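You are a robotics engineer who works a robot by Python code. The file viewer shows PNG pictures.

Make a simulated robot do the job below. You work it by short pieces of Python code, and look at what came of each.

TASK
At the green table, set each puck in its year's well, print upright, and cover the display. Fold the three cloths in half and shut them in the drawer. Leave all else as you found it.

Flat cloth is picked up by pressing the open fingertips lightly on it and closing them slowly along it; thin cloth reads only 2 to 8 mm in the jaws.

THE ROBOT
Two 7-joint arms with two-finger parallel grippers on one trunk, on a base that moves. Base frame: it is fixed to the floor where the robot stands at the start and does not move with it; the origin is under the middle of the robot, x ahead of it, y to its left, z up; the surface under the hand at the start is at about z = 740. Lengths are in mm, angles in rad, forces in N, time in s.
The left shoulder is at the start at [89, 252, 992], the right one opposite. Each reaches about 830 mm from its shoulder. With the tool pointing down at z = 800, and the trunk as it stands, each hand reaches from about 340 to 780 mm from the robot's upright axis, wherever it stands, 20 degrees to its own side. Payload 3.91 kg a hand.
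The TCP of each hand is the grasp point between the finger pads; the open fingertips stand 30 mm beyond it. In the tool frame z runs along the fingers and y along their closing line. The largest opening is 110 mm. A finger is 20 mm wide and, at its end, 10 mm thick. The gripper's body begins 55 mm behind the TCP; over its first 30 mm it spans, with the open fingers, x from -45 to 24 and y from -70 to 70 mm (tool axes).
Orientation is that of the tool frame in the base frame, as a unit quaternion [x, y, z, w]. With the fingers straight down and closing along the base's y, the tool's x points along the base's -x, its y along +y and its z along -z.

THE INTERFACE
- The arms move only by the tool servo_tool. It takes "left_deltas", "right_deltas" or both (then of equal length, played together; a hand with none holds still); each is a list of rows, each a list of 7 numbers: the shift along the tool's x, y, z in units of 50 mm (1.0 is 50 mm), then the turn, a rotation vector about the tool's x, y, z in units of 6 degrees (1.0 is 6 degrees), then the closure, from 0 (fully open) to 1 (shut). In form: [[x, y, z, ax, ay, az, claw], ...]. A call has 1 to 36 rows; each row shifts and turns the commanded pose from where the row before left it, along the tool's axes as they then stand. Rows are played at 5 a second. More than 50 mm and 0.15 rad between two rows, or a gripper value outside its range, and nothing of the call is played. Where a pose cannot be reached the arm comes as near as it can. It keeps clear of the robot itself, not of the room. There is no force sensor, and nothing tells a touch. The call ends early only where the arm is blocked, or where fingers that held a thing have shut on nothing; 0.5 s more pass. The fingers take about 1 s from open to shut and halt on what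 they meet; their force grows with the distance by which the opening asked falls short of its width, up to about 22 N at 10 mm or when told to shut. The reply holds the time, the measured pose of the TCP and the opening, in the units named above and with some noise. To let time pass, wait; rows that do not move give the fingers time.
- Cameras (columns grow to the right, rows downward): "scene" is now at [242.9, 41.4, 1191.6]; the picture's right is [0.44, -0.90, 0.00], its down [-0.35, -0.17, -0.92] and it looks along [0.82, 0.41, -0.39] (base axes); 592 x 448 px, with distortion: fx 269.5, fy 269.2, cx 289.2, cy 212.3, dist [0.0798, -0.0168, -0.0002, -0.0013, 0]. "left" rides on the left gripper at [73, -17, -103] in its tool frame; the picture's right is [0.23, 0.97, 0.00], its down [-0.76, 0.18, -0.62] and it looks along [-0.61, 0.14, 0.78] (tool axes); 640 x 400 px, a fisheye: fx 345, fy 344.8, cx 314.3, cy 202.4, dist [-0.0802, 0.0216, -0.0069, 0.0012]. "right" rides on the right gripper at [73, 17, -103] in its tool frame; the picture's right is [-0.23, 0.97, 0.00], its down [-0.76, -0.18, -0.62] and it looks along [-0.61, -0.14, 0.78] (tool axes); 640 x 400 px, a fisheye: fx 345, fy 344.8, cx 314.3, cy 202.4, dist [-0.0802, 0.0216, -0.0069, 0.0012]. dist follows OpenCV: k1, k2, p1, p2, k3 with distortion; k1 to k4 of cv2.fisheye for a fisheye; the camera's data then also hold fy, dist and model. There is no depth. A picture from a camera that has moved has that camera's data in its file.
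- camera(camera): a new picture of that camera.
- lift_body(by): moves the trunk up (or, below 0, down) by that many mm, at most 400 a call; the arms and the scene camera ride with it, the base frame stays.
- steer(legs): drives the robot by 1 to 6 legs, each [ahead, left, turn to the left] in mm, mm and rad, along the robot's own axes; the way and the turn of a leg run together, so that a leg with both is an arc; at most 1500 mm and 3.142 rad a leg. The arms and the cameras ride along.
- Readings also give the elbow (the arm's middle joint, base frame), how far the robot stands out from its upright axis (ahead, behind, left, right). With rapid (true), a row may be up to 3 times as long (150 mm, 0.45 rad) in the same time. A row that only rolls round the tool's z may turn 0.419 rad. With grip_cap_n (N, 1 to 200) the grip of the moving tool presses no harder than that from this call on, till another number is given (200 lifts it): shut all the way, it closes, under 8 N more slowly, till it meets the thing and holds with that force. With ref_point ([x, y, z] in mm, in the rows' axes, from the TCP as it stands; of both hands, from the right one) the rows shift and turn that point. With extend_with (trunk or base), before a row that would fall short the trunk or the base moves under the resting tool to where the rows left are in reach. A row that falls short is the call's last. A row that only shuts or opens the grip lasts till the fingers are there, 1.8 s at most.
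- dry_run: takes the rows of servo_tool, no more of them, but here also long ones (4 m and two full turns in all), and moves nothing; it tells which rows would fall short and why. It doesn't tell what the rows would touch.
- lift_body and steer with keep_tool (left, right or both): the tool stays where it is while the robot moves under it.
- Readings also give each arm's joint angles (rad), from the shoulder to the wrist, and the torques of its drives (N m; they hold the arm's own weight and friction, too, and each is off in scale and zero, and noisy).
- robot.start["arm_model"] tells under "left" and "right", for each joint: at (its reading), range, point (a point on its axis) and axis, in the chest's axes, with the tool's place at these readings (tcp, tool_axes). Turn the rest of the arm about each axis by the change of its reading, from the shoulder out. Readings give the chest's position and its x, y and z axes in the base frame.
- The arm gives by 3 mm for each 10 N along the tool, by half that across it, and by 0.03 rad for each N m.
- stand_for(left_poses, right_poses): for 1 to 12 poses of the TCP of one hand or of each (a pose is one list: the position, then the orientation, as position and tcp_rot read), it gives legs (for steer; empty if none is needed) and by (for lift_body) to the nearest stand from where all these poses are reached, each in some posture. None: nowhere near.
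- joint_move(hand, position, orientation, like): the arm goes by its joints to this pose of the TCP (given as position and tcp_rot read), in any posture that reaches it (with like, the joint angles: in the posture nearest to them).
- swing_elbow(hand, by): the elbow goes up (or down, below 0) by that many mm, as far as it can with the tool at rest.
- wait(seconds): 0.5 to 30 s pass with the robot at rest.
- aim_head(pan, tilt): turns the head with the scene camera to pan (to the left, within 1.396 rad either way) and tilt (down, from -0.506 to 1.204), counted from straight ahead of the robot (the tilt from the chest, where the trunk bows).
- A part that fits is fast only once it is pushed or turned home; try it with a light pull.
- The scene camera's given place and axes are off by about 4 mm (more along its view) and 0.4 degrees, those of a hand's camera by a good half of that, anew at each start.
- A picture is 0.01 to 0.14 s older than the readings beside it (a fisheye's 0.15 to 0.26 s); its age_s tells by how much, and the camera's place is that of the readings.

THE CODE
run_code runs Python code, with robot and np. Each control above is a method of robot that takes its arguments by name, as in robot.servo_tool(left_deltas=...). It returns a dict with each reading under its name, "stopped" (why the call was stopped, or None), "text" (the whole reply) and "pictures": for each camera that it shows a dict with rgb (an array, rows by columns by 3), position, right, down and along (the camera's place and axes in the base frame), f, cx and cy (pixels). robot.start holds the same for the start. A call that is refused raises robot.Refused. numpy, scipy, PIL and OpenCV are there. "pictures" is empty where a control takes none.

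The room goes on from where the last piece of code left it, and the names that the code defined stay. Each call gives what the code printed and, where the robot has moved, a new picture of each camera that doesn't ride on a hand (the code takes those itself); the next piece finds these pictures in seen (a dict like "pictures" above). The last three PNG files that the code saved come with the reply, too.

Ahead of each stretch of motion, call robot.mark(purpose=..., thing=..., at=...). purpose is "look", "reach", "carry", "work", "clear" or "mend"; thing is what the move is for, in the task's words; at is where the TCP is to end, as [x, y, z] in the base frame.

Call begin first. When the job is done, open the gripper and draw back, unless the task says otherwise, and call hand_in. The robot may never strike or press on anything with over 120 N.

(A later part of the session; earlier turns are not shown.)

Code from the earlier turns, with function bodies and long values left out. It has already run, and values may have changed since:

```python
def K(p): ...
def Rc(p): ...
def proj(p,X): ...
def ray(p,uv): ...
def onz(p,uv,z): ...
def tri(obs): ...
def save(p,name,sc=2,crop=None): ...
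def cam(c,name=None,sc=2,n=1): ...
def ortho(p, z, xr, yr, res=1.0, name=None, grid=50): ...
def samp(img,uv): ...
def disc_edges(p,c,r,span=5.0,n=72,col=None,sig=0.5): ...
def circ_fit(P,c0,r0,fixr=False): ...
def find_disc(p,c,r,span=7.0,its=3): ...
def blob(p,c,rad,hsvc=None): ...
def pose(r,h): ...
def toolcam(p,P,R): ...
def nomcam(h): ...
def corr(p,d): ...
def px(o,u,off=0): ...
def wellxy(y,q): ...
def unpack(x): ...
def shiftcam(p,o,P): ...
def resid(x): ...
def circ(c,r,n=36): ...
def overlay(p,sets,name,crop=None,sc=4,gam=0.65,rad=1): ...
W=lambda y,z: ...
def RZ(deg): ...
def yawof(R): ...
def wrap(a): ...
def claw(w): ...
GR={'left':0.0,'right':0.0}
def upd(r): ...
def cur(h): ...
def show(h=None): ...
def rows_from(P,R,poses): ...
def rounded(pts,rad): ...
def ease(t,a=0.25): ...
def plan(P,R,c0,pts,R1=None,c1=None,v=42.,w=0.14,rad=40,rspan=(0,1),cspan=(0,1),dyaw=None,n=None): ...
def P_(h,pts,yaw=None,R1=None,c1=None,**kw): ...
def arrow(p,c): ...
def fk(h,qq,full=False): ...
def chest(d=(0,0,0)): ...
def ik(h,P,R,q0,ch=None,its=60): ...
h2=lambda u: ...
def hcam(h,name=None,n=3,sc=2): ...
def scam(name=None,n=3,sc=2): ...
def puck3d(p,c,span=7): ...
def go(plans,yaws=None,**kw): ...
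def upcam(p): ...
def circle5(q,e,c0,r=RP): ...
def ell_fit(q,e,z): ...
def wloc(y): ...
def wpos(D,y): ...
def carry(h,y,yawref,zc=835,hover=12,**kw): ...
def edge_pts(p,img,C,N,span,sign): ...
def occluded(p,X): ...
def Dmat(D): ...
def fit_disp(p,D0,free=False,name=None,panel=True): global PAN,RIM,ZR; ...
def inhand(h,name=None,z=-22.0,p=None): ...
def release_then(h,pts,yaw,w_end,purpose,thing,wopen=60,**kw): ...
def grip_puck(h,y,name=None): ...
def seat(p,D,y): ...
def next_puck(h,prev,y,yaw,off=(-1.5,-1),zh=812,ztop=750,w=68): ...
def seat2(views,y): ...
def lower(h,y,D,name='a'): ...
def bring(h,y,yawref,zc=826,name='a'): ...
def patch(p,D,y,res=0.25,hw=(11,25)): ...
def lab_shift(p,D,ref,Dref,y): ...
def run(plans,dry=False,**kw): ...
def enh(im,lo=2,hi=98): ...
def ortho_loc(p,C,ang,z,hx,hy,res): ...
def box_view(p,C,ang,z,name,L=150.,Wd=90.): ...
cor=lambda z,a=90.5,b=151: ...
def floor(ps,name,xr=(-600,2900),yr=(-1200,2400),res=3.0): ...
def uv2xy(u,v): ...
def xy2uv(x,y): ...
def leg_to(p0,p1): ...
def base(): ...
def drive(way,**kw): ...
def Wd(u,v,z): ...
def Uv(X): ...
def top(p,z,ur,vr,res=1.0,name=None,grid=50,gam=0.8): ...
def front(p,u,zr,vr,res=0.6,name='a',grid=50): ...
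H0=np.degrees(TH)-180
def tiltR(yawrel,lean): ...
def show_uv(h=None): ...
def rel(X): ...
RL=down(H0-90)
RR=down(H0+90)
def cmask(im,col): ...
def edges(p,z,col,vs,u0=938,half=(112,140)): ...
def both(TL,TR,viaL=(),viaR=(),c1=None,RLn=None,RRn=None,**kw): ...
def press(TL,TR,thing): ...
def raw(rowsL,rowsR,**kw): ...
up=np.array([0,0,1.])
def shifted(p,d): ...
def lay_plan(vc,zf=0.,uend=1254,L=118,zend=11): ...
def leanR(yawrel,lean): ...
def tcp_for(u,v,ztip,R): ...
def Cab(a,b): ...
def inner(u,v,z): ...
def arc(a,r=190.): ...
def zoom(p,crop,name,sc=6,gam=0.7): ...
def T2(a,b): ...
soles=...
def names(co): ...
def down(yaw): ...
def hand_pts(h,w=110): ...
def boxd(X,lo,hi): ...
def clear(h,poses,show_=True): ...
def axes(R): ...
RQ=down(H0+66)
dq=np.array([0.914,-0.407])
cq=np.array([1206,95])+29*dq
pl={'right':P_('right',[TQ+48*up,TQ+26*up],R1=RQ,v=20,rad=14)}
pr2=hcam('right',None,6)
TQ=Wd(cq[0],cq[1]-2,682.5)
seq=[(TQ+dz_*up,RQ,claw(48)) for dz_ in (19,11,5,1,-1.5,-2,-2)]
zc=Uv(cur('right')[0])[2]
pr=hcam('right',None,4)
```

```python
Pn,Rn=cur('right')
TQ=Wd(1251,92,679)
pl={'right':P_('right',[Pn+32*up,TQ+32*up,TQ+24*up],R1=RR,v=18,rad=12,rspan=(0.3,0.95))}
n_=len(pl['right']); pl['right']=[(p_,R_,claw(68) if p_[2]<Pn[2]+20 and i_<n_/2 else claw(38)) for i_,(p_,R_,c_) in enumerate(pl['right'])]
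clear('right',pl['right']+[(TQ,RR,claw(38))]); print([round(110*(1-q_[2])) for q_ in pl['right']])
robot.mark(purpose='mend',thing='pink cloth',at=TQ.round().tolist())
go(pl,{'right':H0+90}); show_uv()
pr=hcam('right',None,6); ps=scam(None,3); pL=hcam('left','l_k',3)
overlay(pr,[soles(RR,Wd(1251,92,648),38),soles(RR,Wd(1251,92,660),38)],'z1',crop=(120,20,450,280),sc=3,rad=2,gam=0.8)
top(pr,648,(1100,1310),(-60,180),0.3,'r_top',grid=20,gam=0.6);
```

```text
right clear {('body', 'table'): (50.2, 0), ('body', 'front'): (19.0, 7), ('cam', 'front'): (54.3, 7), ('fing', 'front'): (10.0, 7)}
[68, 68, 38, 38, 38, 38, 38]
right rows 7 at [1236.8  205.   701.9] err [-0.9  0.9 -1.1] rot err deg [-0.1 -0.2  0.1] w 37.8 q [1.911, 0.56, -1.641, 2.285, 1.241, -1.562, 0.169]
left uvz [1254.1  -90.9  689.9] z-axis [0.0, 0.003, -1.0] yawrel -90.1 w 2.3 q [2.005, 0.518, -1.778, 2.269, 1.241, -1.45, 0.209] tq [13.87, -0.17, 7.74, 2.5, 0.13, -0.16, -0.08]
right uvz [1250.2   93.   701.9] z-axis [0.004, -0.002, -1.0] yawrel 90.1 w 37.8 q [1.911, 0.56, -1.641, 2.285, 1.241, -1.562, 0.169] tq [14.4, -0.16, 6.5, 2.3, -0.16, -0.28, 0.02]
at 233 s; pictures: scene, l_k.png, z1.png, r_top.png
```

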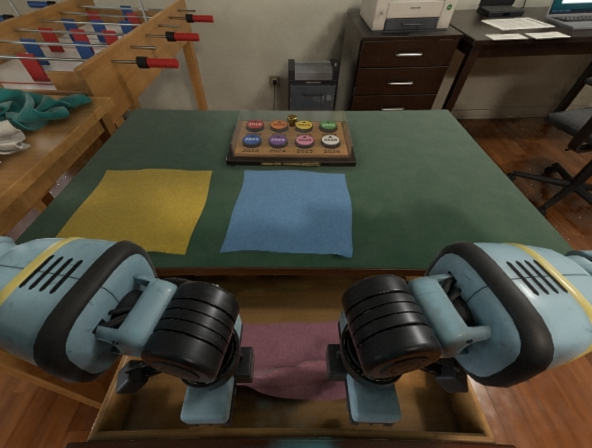

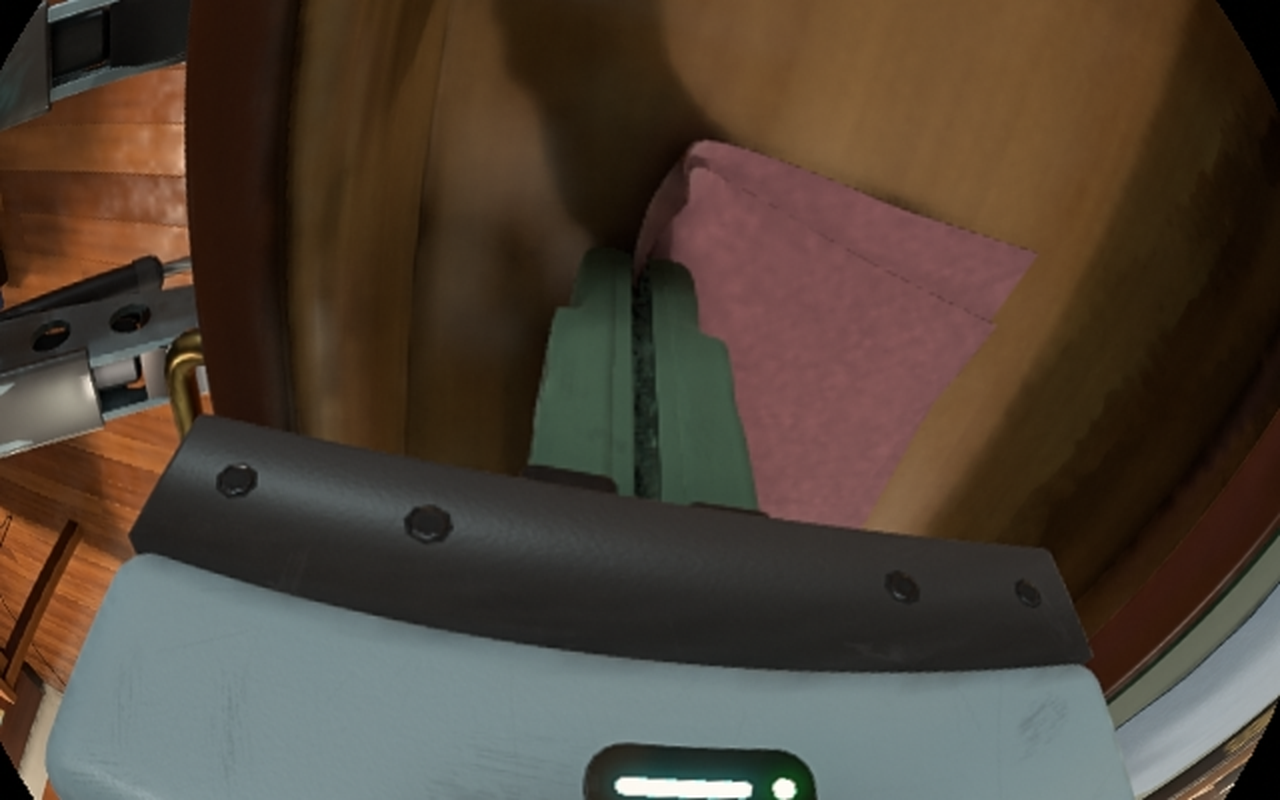

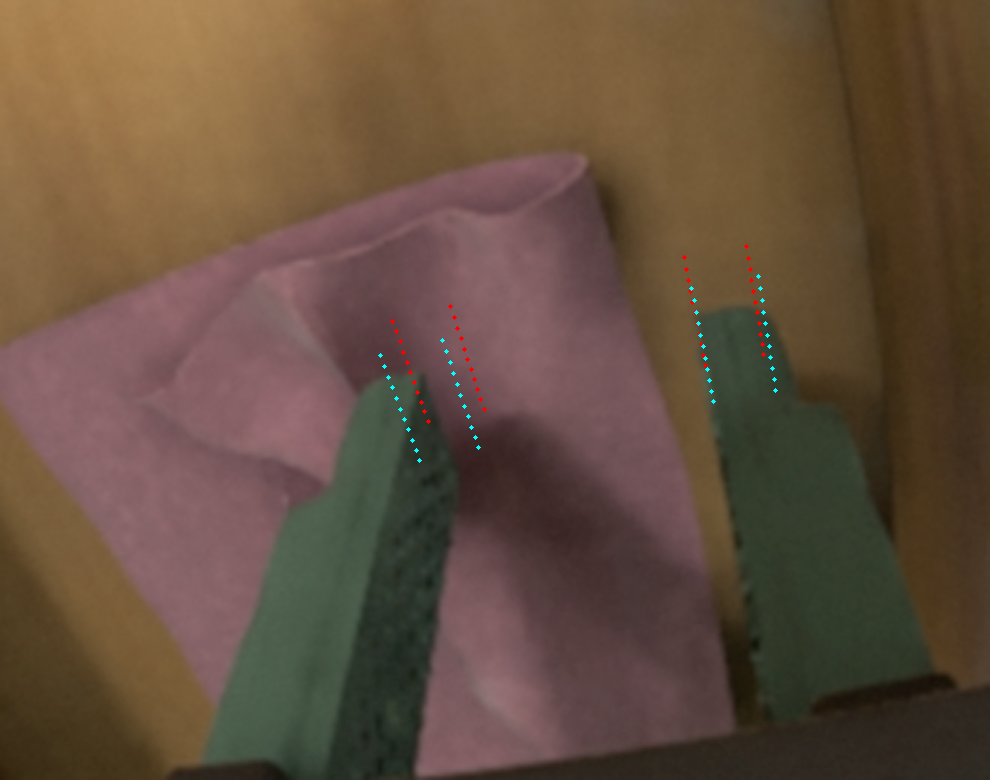

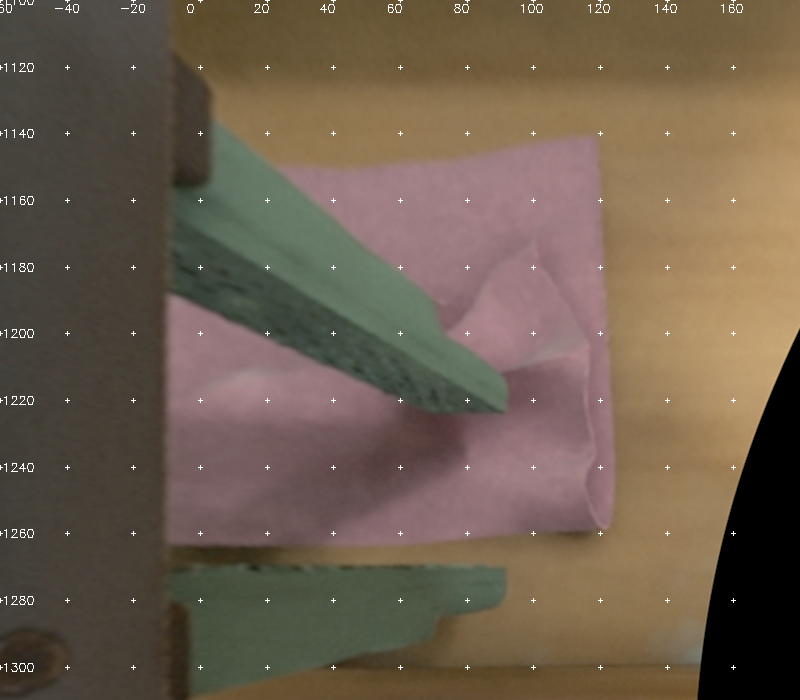

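```python
TQ=Wd(1251,91,679)
seq=[(TQ+dz_*up,RR,claw(38)) for dz_ in (16,9,4,0,-2.5,-3)]
for w_ in (32,26,20,20,14,14,8,8,0,0): seq.append((TQ-3*up,RR,claw(w_)))
robot.mark(purpose='mend',thing='pink cloth',at=TQ.round().tolist())
go({'right':seq},{'right':H0+90}); show_uv()
pr=hcam('right',None,4); zoom(pr,(120,20,450,280),'z1',3,1.0); ps=scam(None,3); zoom(ps,(235,300,380,410),'z2',6,1.0)
```

```text
right rows 16 at [1238.   202.   678.2] err [ 0.2 -1.1  2.2] rot err deg [-0.2 -0.2 -0.1] w 2.3 q [1.885, 0.548, -1.691, 2.257, 1.18, -1.522, 0.169]
left uvz [1254.4  -90.7  690. ] z-axis [-0.001, 0.004, -1.0] yawrel -90.1 w 2.3 q [2.007, 0.518, -1.777, 2.271, 1.243, -1.45, 0.211] tq [14.04, -0.48, 7.23, 3.08, 0.17, -0.46, 0.03]
right uvz [1251.1   89.9  678.2] z-axis [0.003, -0.003, -1.0] yawrel 89.9 w 2.3 q [1.885, 0.548, -1.691, 2.257, 1.18, -1.522, 0.169] tq [12.98, 1.56, 4.62, 1.22, -0.5, -0.55, -0.03]
at 242 s; pictures: scene, z1.png, z2.png
```

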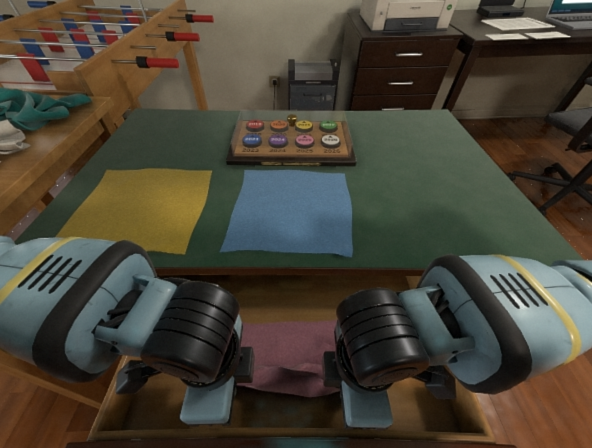

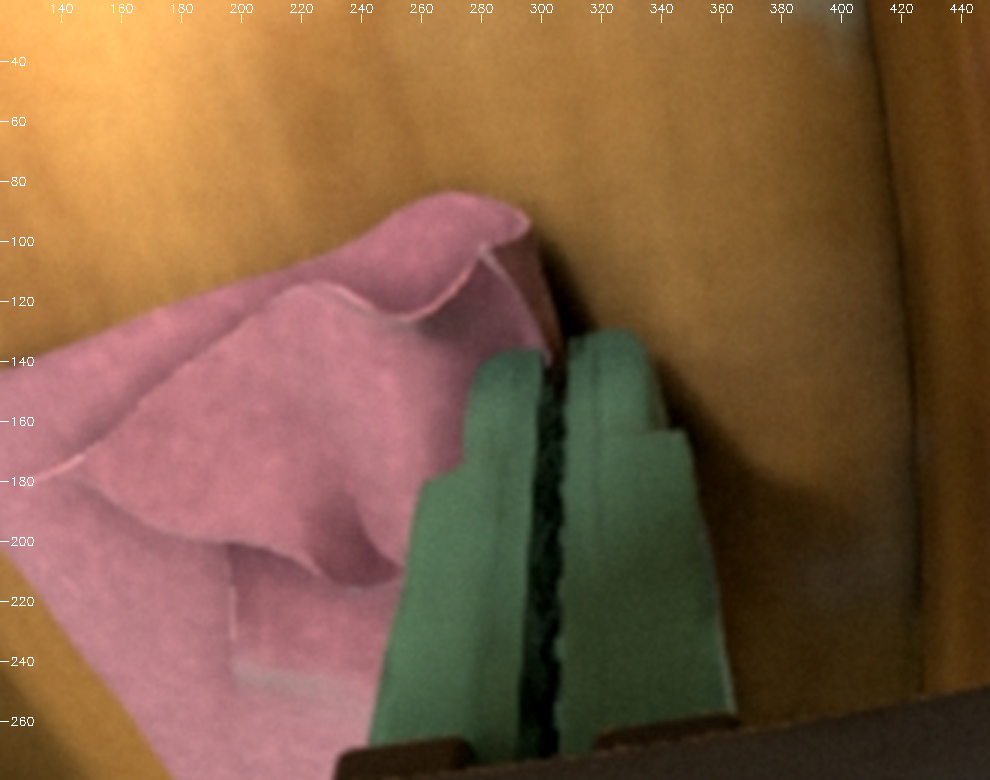

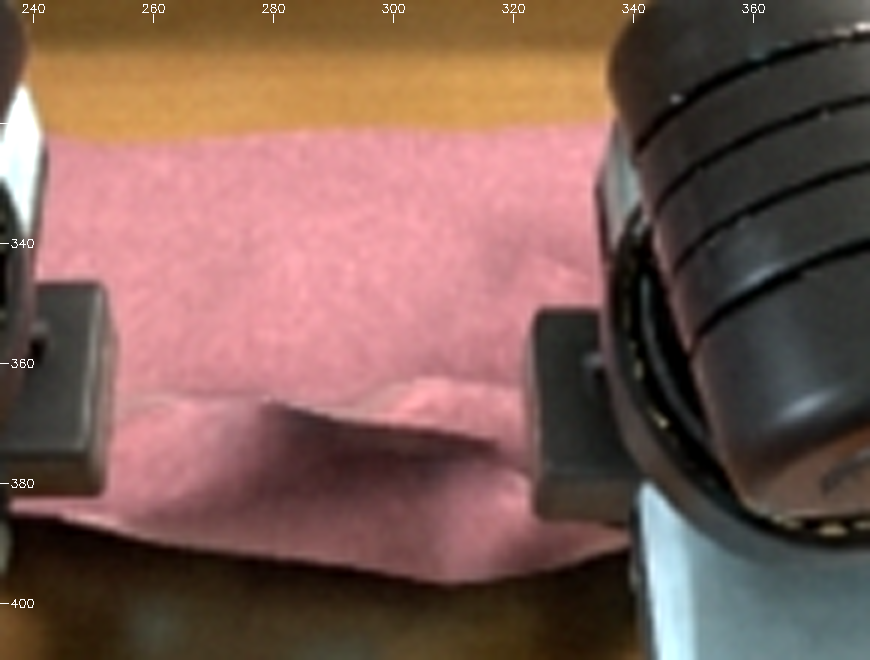

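```python
A_=Uv(cur('left')[0]); B_=Uv(cur('right')[0])
vl,vr=A_[1]+1,B_[1]-3
viaL=[Wd(A_[0]-2,vl,A_[2]+14),Wd(1215,vl,770)]; viaR=[Wd(B_[0]-2,vr,B_[2]+26),Wd(1211,vr,773)]
TL_=Wd(1140,vl,822); TR_=Wd(1136,vr,824)
pl=both(TL_,TR_,viaL,viaR,v=22,rad=35)
for h in pl: clear(h,pl[h])
r=run(pl,dry=True); assert 'every row' in r['text'] and 'short' not in r['text']
robot.mark(purpose='mend',thing='pink cloth',at=TR_.round().tolist())
go(pl); show_uv()
pr=hcam('right','r_m',3); pL=hcam('left','l_m',3); ps=scam(None,3); zoom(ps,(200,220,400,380),'z2',5,1.0)
```

```text
left clear {('body', 'front'): (33.1, 0), ('fing', 'front'): (28.0, 0)}
right clear {('body', 'front'): (21.8, 0), ('cam', 'front'): (56.9, 0), ('fing', 'front'): (29.3, 0)}
every row is in reach
left rows 12 at [1143.2   12.8  821.7] err [-0.2 -0.3 -0.3] rot err deg [ 0.  -0.2  0. ] w 2.3 q [2.234, 0.508, -1.546, 1.951, 1.613, -1.599, -0.133]
right rows 12 at [1122.9  189.4  821.5] err [-0.7  0.7 -2.5] rot err deg [ 0.4  0.3 -0.2] w 2.0 q [2.145, 0.51, -1.443, 1.95, 1.557, -1.686, -0.126]
left uvz [1139.7  -90.   821.7] z-axis [0.003, -0.0, -1.0] yawrel -90.0 w 2.3 q [2.234, 0.508, -1.546, 1.951, 1.613, -1.599, -0.133] tq [16.68, -1.16, 8.7, -0.19, 0.02, -0.19, 0.02]
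right uvz [1135.4   87.7  821.5] z-axis [-0.004, 0.007, -1.0] yawrel 89.8 w 2.0 q [2.145, 0.51, -1.443, 1.95, 1.557, -1.686, -0.126] tq [18.3, -0.35, 8.29, 0.42, -0.08, -0.29, 0.01]
at 245 s; pictures: scene, r_m.png, l_m.png, z2.png
```

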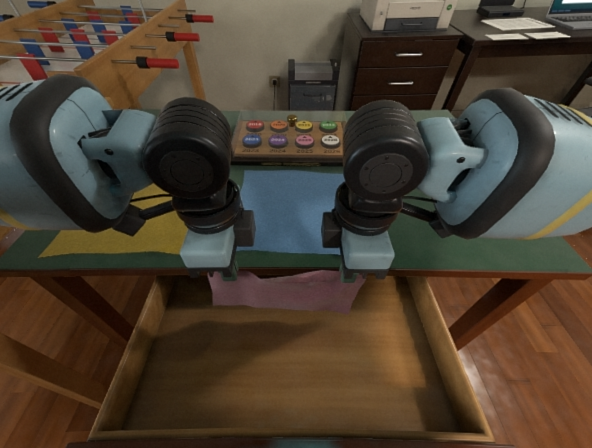

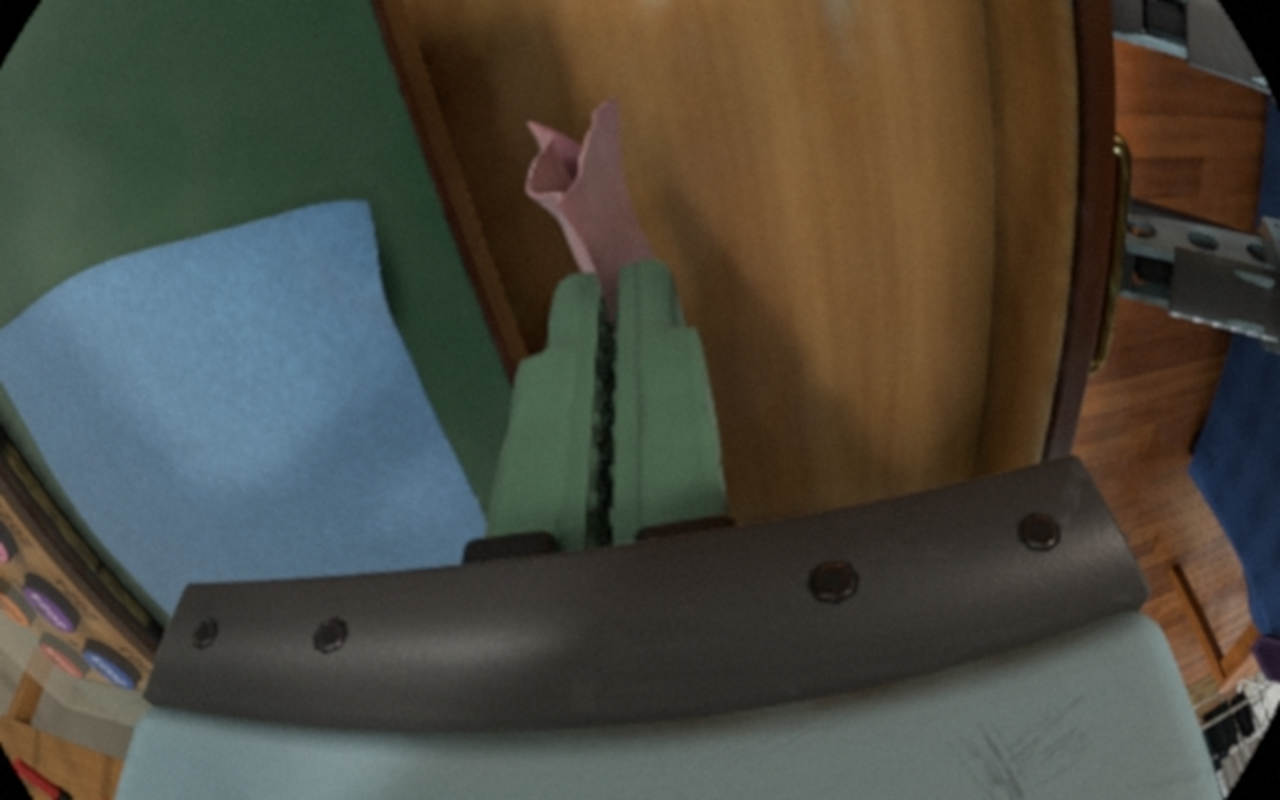

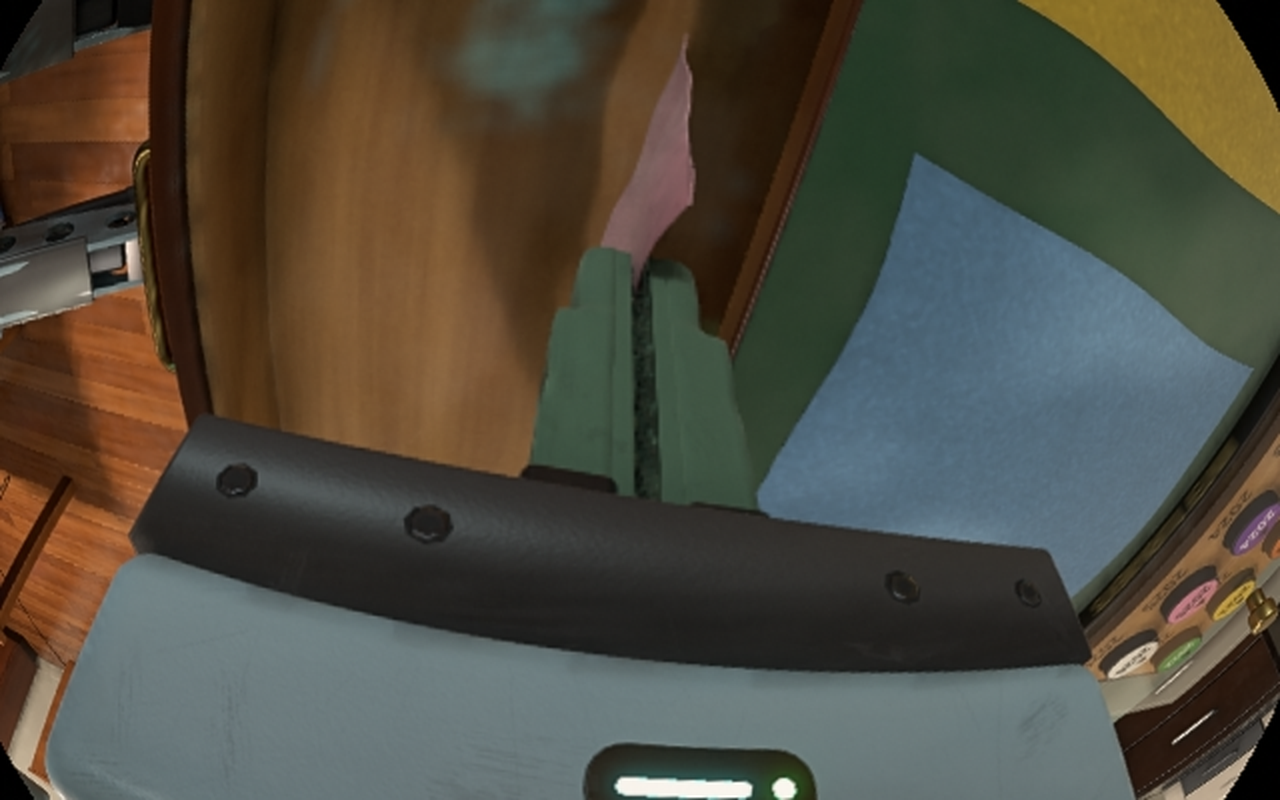

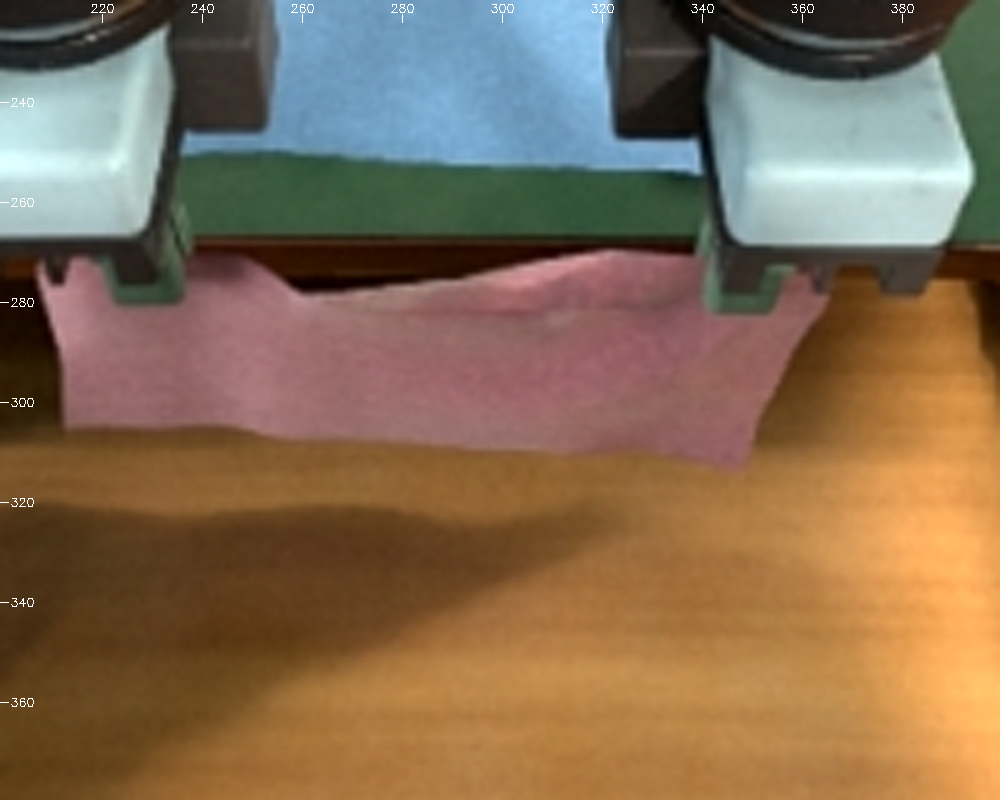

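```python
def lay2(vc,zf=0.,u0=1126,uend=1243,L=110,zend=11,pre=True,v=18):
    A,B=Uv(cur('left')[0]),Uv(cur('right')[0]); half=(B[1]-A[1])/2; pts={}
    for h,X,v_,z0,o in(('left',A,vc-half,678.5+zf,0),('right',B,vc+half,679+zf,-4)):
        pts[h]=([Wd(u0-3+o,v_,X[2])] if pre else [])+[Wd(u0+o,v_,z0+L+14),Wd(u0+14+o,v_,z0+L-8),Wd(uend-56+o,v_,z0+56),Wd(uend+o,v_,z0+zend)]
    return both(pts['left'][-1],pts['right'][-1],pts['left'][:-1],pts['right'][:-1],v=v,rad=30)
pl=lay2(-1.2,pre=False,u0=1128,uend=1245)
for h in pl: clear(h,pl[h])
print([Uv(q_[0]).round().tolist() for q_ in pl['left']])
r=run(pl,dry=True); assert r['text'].startswith('every row is in reach')
robot.mark(purpose='mend',thing='pink cloth',at=pl['right'][-1][0].round().tolist())
go(pl); show_uv()
pr=hcam('right','r_m',3); pL=hcam('left','l_m',3); ps=scam(None,3); zoom(ps,(200,290,400,420),'z2',5,1.0)
```

```text
left clear {('fing', 'table'): (39.5, 3), ('body', 'table'): (57.3, 8), ('body', 'front'): (29.5, 13), ('fing', 'front'): (36.3, 13)}
right clear {('fing', 'table'): (35.9, 3), ('body', 'table'): (55.1, 8), ('body', 'front'): (30.0, 13), ('fing', 'front'): (40.3, 13)}
[[1138.0, -90.0, 820.0], [1135.0, -90.0, 813.0], [1132.0, -90.0, 801.0], [1139.0, -90.0, 786.0], [1150.0, -90.0, 773.0], [1162.0, -90.0, 761.0], [1175.0, -90.0, 748.0], [1188.0, -90.0, 737.0], [1201.0, -90.0, 725.0], [1214.0, -90.0, 714.0], [1228.0, -90.0, 704.0], [1237.0, -90.0, 696.0], [1243.0, -90.0, 691.0], [1245.0, -90.0, 690.0]]
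every row is in reach
left rows 14 at [1247.1   22.7  689.3] err [-1.   0.5 -0.2] rot err deg [ 0.1  0.1 -0.1] w 2.3 q [2.007, 0.517, -1.77, 2.238, 1.25, -1.449, 0.18]
right rows 14 at [1228.7  198.5  690.1] err [ 0.6 -0.3  0.1] rot err deg [ 0.  -0.3 -0.1] w 2.0 q [1.894, 0.541, -1.651, 2.236, 1.22, -1.548, 0.147]
left uvz [1244.1  -89.5  689.3] z-axis [-0.001, 0.001, -1.0] yawrel -90.1 w 2.3 q [2.007, 0.517, -1.77, 2.238, 1.25, -1.449, 0.18] tq [13.59, -0.77, 7.51, 2.44, 0.11, -0.1, -0.06]
right uvz [1241.6   87.3  690.1] z-axis [0.006, -0.0, -1.0] yawrel 89.9 w 2.0 q [1.894, 0.541, -1.651, 2.236, 1.22, -1.548, 0.147] tq [14.48, -0.02, 6.71, 2.35, -0.1, -0.14, -0.06]
at 249 s; pictures: scene, r_m.png, l_m.png, z2.png
```

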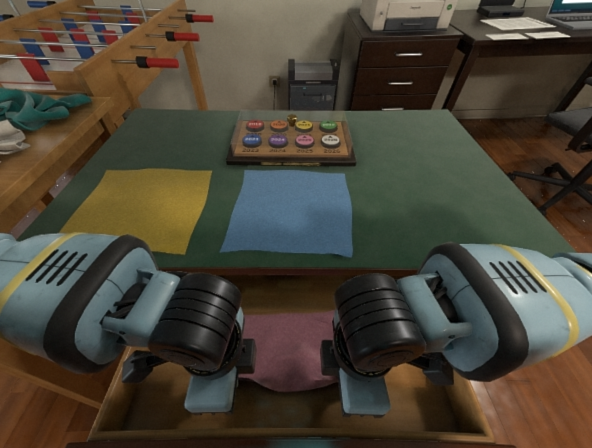

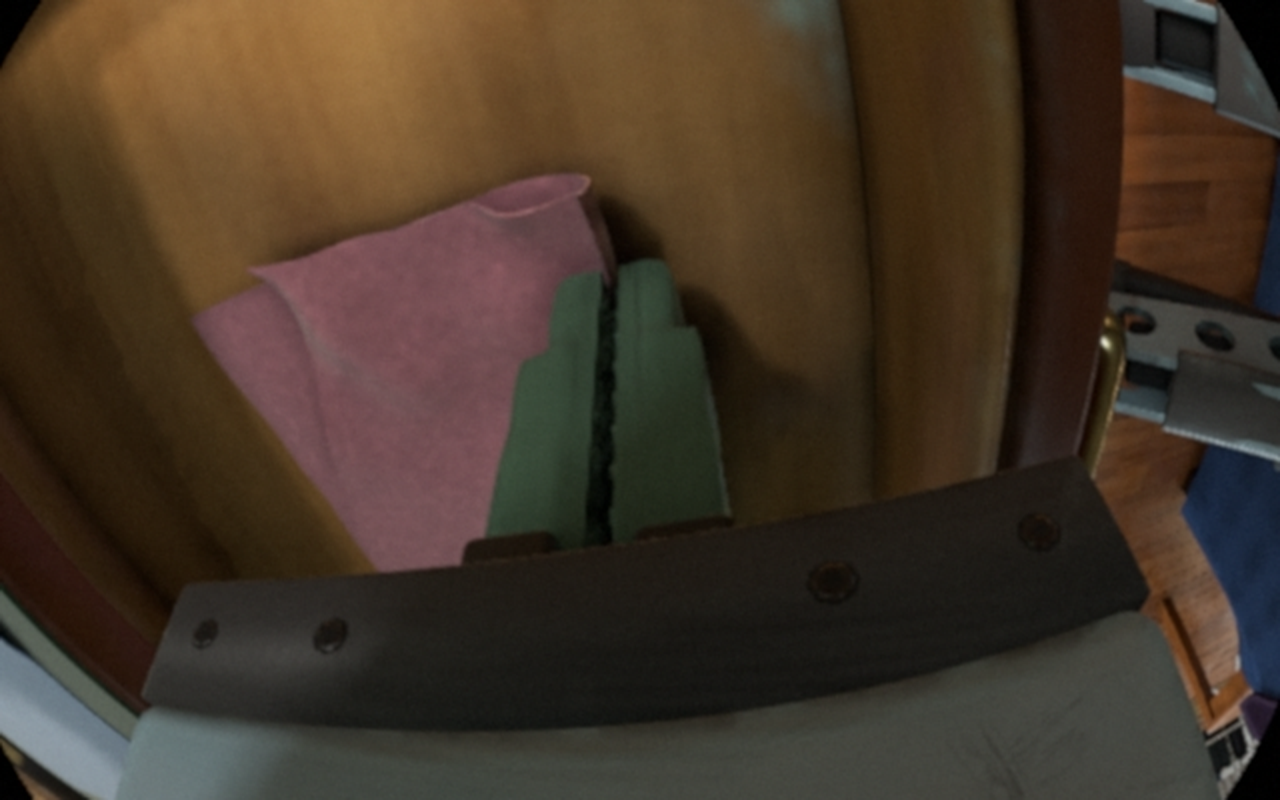

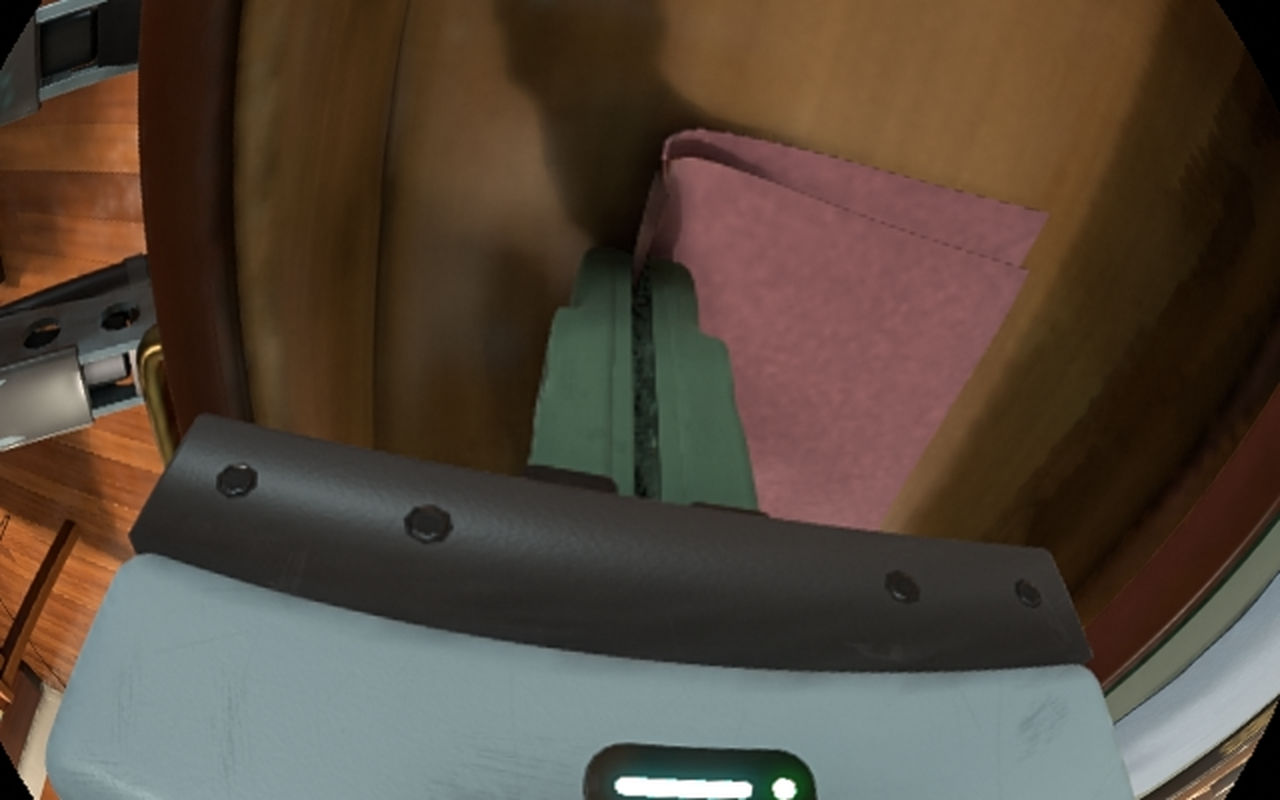

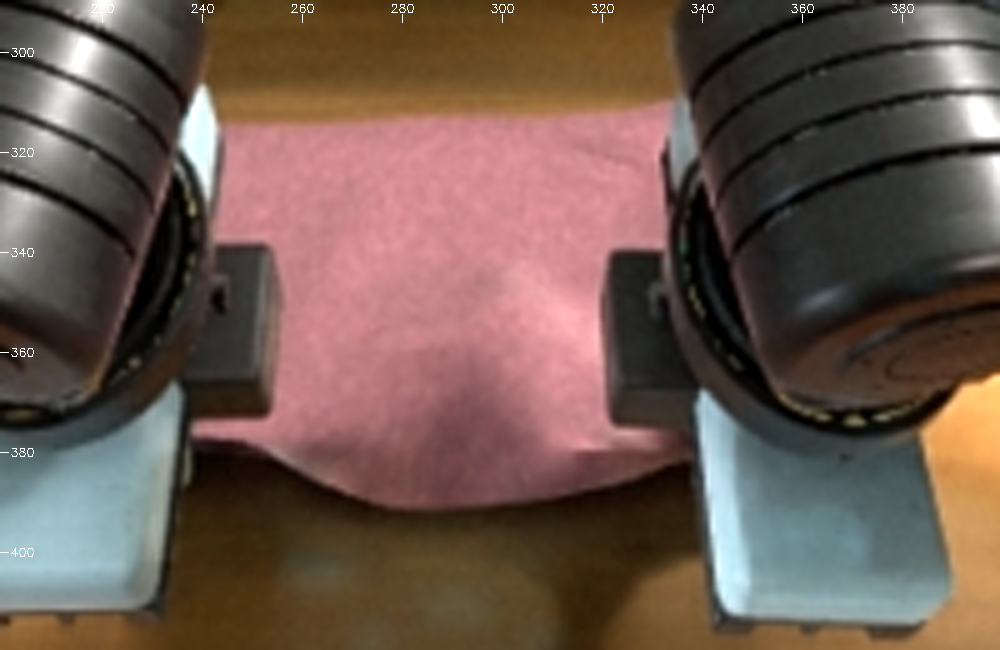

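```python
pr=hcam('right',None,6); pL=hcam('left',None,6)
top(pr,647,(1100,1310),(-20,180),0.3,'r_top',grid=20,gam=0.7);
top(pL,646,(1100,1310),(-180,20),0.3,'l_top',grid=20,gam=0.7);
zoom(pr,(80,70,330,290),'z1',4,1.0)
for nm,p_,b_ in (('C',pr,(194,320)),('T',pr,(251,270)),('lowL',pL,(1047,213)),('topL',pL,(1026,268))):
    print(nm,Uv(onz(p_,((b_[0]-.5)/2,(b_[1]-.5)/2),647)[0]))
```

```text
C [1123.5  109.4  647. ]
T [1151.2  116.8  647. ]
lowL [1142.2 -137.5  647. ]
topL [1140.7 -120.3  647. ]
at 249 s; pictures: r_top.png, l_top.png, z1.png
```

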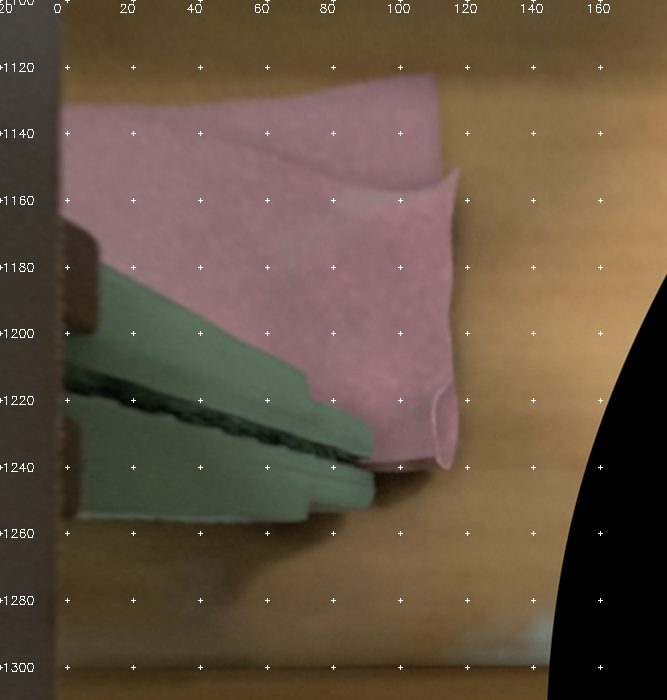

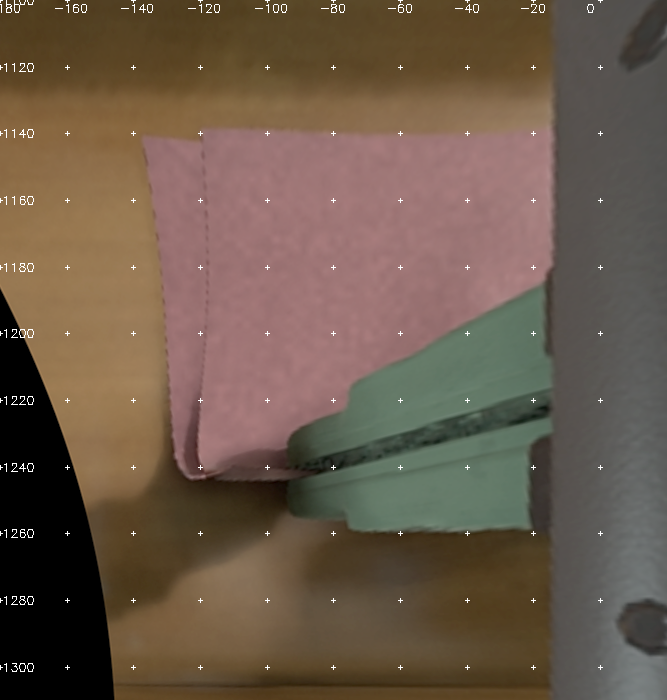

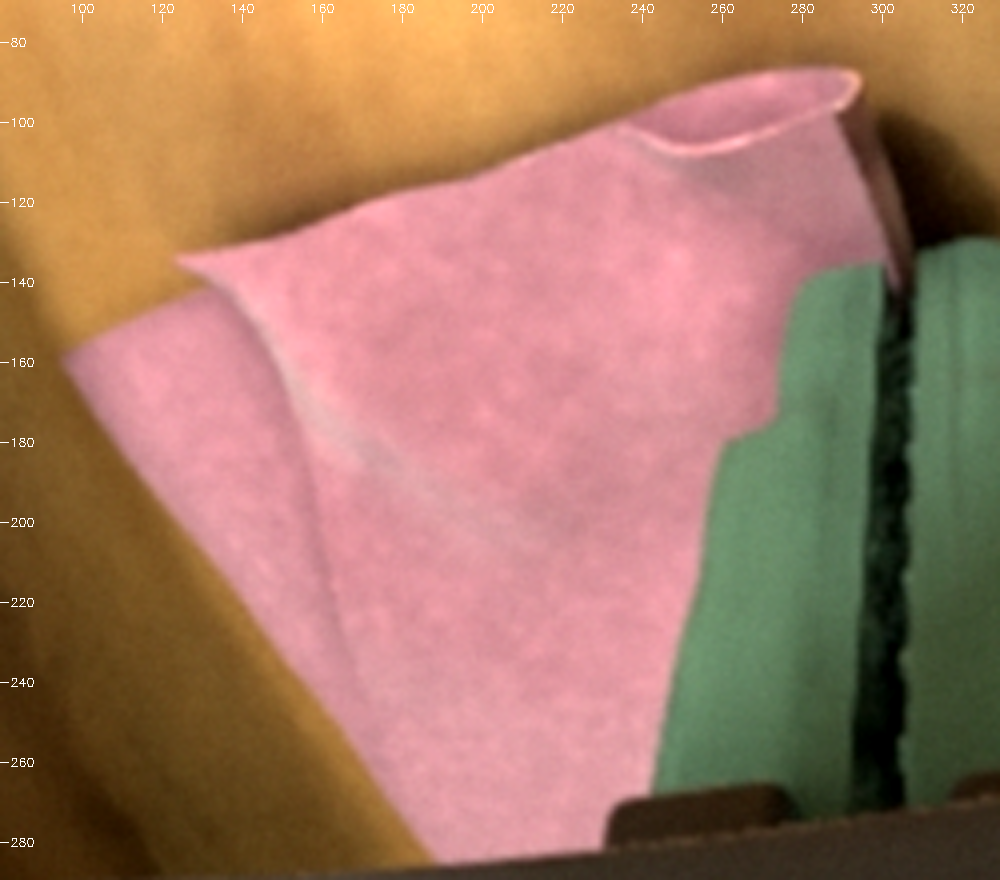

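```python
B_=Uv(cur('right')[0])
seq=[(Wd(B_[0]+du_,B_[1]+dv_,B_[2]+dz_),RR,1.0) for du_,dv_,dz_ in ((-2,0,3),(-7,-0.5,7),(-14,-1,8),(-21,-2,6),(-26,-2.5,2),(-28,-3,-1))]
robot.mark(purpose='mend',thing='pink cloth',at=seq[-1][0].round().tolist())
go({'right':seq}); show_uv()
pr=hcam('right',None,6); pL=hcam('left',None,6); ps=scam(None,3)
top(pr,647,(1100,1310),(-20,180),0.3,'r_top',grid=20,gam=0.7);
top(pL,646,(1100,1310),(-180,20),0.3,'l_top',grid=20,gam=0.7);
zoom(ps,(200,290,400,420),'z2',5,1.0)
```

```text
right rows 6 at [1201.2  193.   690. ] err [0.1 0.  0.9] rot err deg [-0.   0.2  0.5] w 2.0 q [1.923, 0.531, -1.651, 2.152, 1.244, -1.52, 0.066]
left uvz [1244.2  -89.5  689.5] z-axis [-0.001, 0.001, -1.0] yawrel -90.1 w 2.3 q [2.007, 0.517, -1.768, 2.239, 1.251, -1.449, 0.18] tq [13.88, 0.29, 7.55, 2.21, 0.03, -0.19, -0.05]
right uvz [1213.7   84.3  690. ] z-axis [-0.003, 0.0, -1.0] yawrel 90.5 w 2.0 q [1.923, 0.531, -1.651, 2.152, 1.244, -1.52, 0.066] tq [15.49, 0.99, 6.76, 2.16, -0.22, -0.27, -0.03]
at 250 s; pictures: scene, r_top.png, l_top.png, z2.png
```

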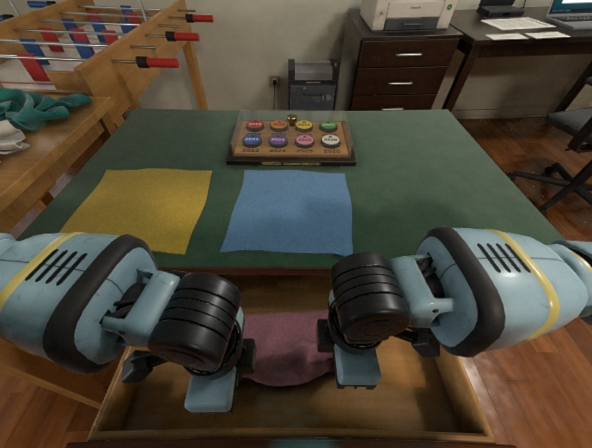

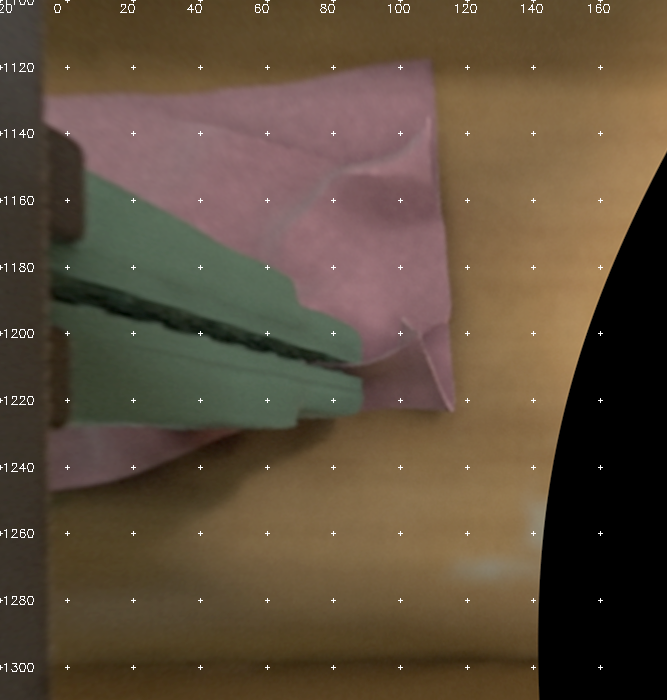

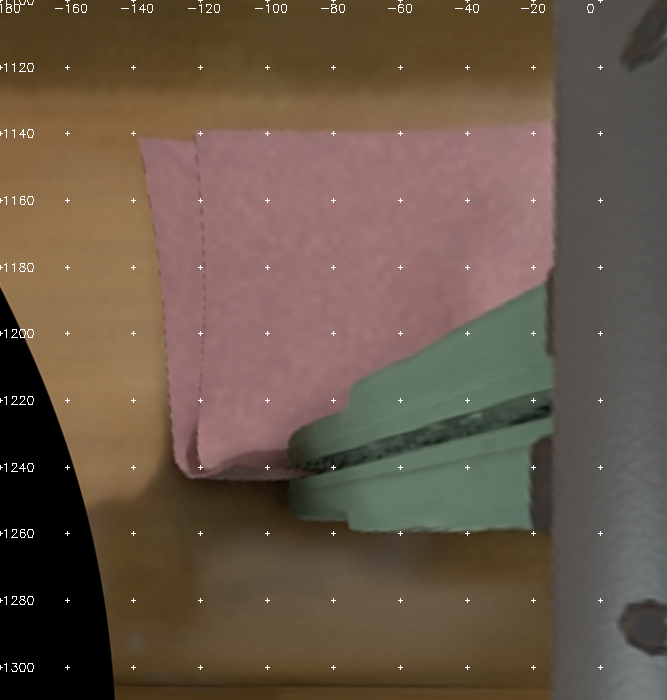

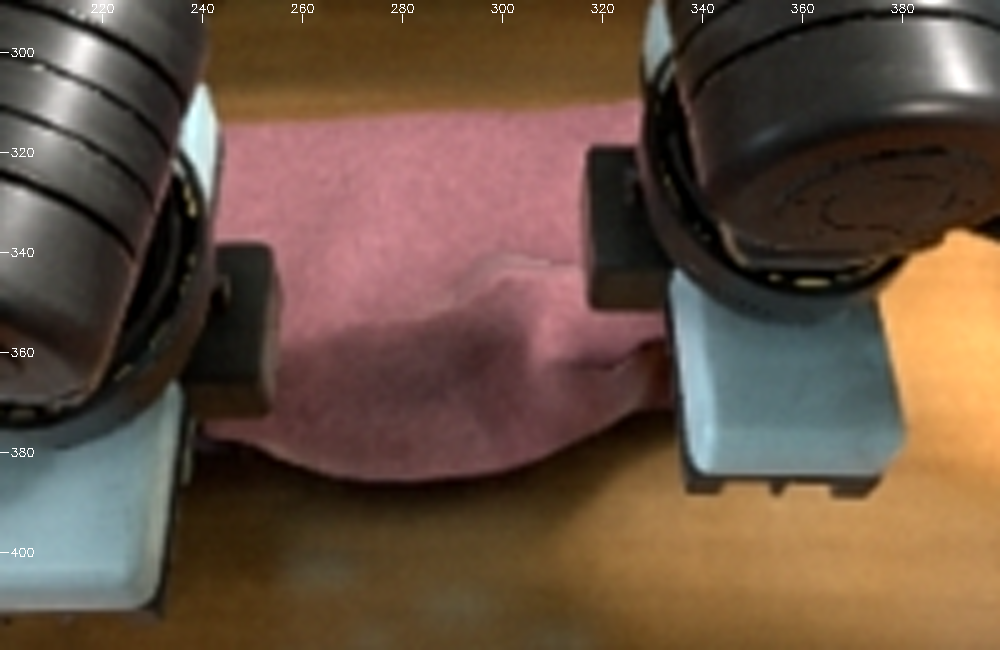

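```python
ps=scam(None,8)
top(ps,739,(780,1110),(-480,170),0.55,'s_top',grid=50,gam=0.8);
```

```text
at 250 s; pictures: s_top.png
```

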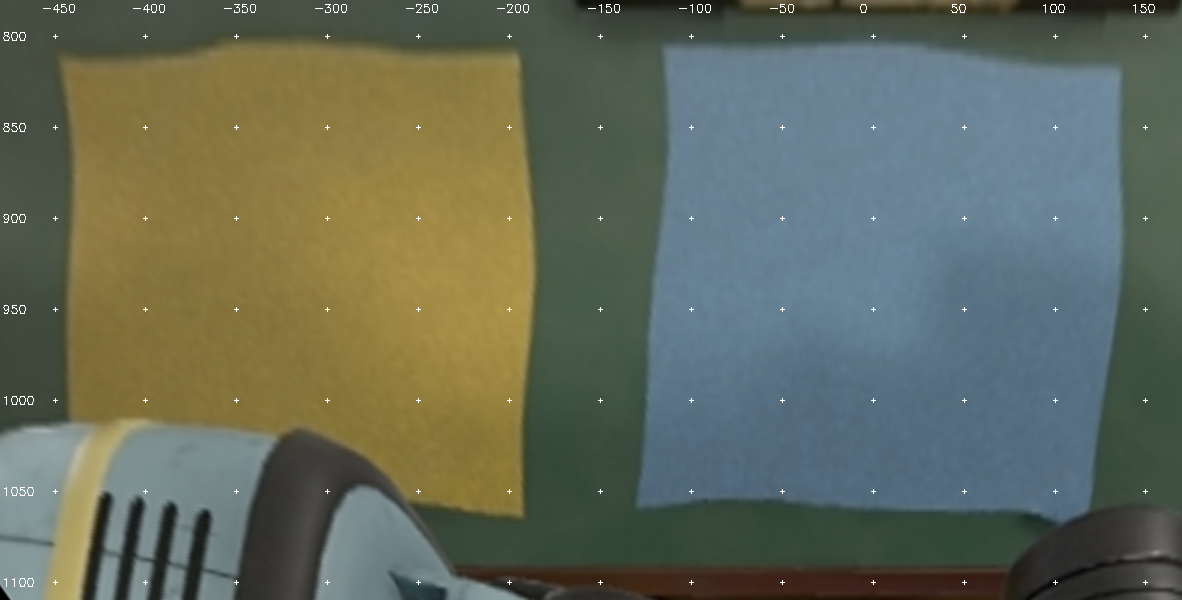

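```python
def release_to(TL,TR,w=42,zclear=826):
    pl={}
    for h,R_,T_ in(('left',RL,TL),('right',RR,TR)):
        A=Uv(cur(h)[0]); Tu=Uv(T_)
        s1=[(Wd(A[0]+du_,A[1],A[2]+dz_),R_,claw(w_)) for du_,dz_,w_ in((3,0.5,12),(6,2,24),(8,6,30),(9,14,30))]
        pl[h]=(s1,[Wd(A[0]+8,A[1],A[2]+60),Wd(A[0]-75,A[1]+0.3*(Tu[1]-A[1]),zclear),T_],R_)
    f_=lambda h,n=None: plan(pl[h][0][-1][0],pl[h][2],claw(30),pl[h][1],pl[h][2],claw(w),v=42,rad=50,n=n)
    n=max(len(f_(h)) for h in pl)
    return {h:pl[h][0]+[(p_,R_,claw(30) if i_<3 else claw(w)) for i_,(p_,R_,c_) in enumerate(f_(h,n))] for h in pl}
TL_=Wd(935,-85,822); TR_=Wd(937,99,822)
pl=release_to(TL_,TR_)
for h in pl: clear(h,pl[h])
r=run(pl,dry=True); assert r['text'].startswith('every row is in reach')
robot.mark(purpose='clear',thing='pink cloth',at=pl['right'][7][0].round().tolist())
```

```text
left clear {('body', 'front'): (30.0, 0), ('fing', 'front'): (13.8, 3), ('fing', 'table'): (50.0, 16)}
right clear {('body', 'table'): (55.2, 0), ('body', 'front'): (34.1, 0), ('fing', 'front'): (44.3, 3), ('fing', 'table'): (47.7, 9)}
every row is in reach
at 250 s; pictures: scene
```

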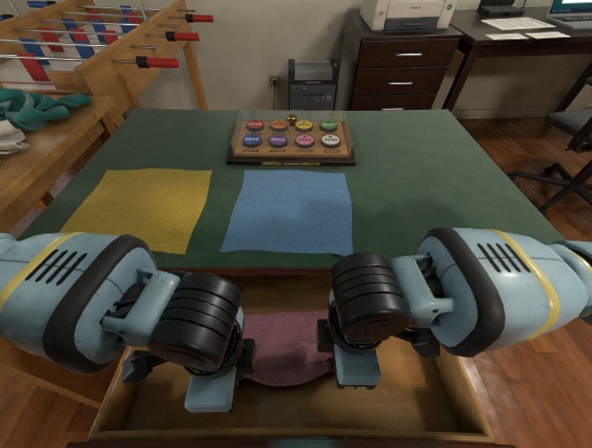

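```python
k_=9; print(Uv(pl['left'][k_-1][0]),Uv(pl['right'][k_-1][0]))
go({h:pl[h][:k_] for h in pl}); rest={h:pl[h][k_:] for h in pl}; show_uv()
pr=hcam('right',None,6); pL=hcam('left',None,6); ps=scam(None,4)
top(pr,647,(1090,1310),(-100,180),0.35,'r_top',grid=20,gam=0.7);
top(pL,646,(1090,1310),(-180,100),0.35,'l_top',grid=20,gam=0.7);
zoom(ps,(200,290,400,420),'z2',5,1.0)
```

```text
[1183.3  -88.4  808.9] [1162.1   87.4  803.1]
left rows 9 at [1186.4   18.4  808.8] err [-0.   0.1 -0.1] rot err deg [-0.4 -0.1  0. ] w 42.1 q [2.217, 0.52, -1.559, 2.105, 1.592, -1.588, 0.007]
right rows 9 at [1149.7  192.6  803. ] err [ 0.2  1.1 -0.1] rot err deg [-0.3 -0.3 -0.4] w 41.7 q [2.114, 0.538, -1.464, 2.047, 1.536, -1.653, -0.051]
left uvz [1183.3  -88.3  808.8] z-axis [0.001, -0.007, -1.0] yawrel -90.0 w 42.1 q [2.217, 0.52, -1.559, 2.105, 1.592, -1.588, 0.007] tq [14.37, 0.09, 8.2, 0.55, 0.04, -0.18, -0.06]
right uvz [1162.4   88.5  803. ] z-axis [0.005, -0.006, -1.0] yawrel 89.6 w 41.7 q [2.114, 0.538, -1.464, 2.047, 1.536, -1.653, -0.051] tq [16.86, -0.31, 7.67, 0.13, -0.26, -0.2, -0.08]
at 253 s; pictures: scene, r_top.png, l_top.png, z2.png
```

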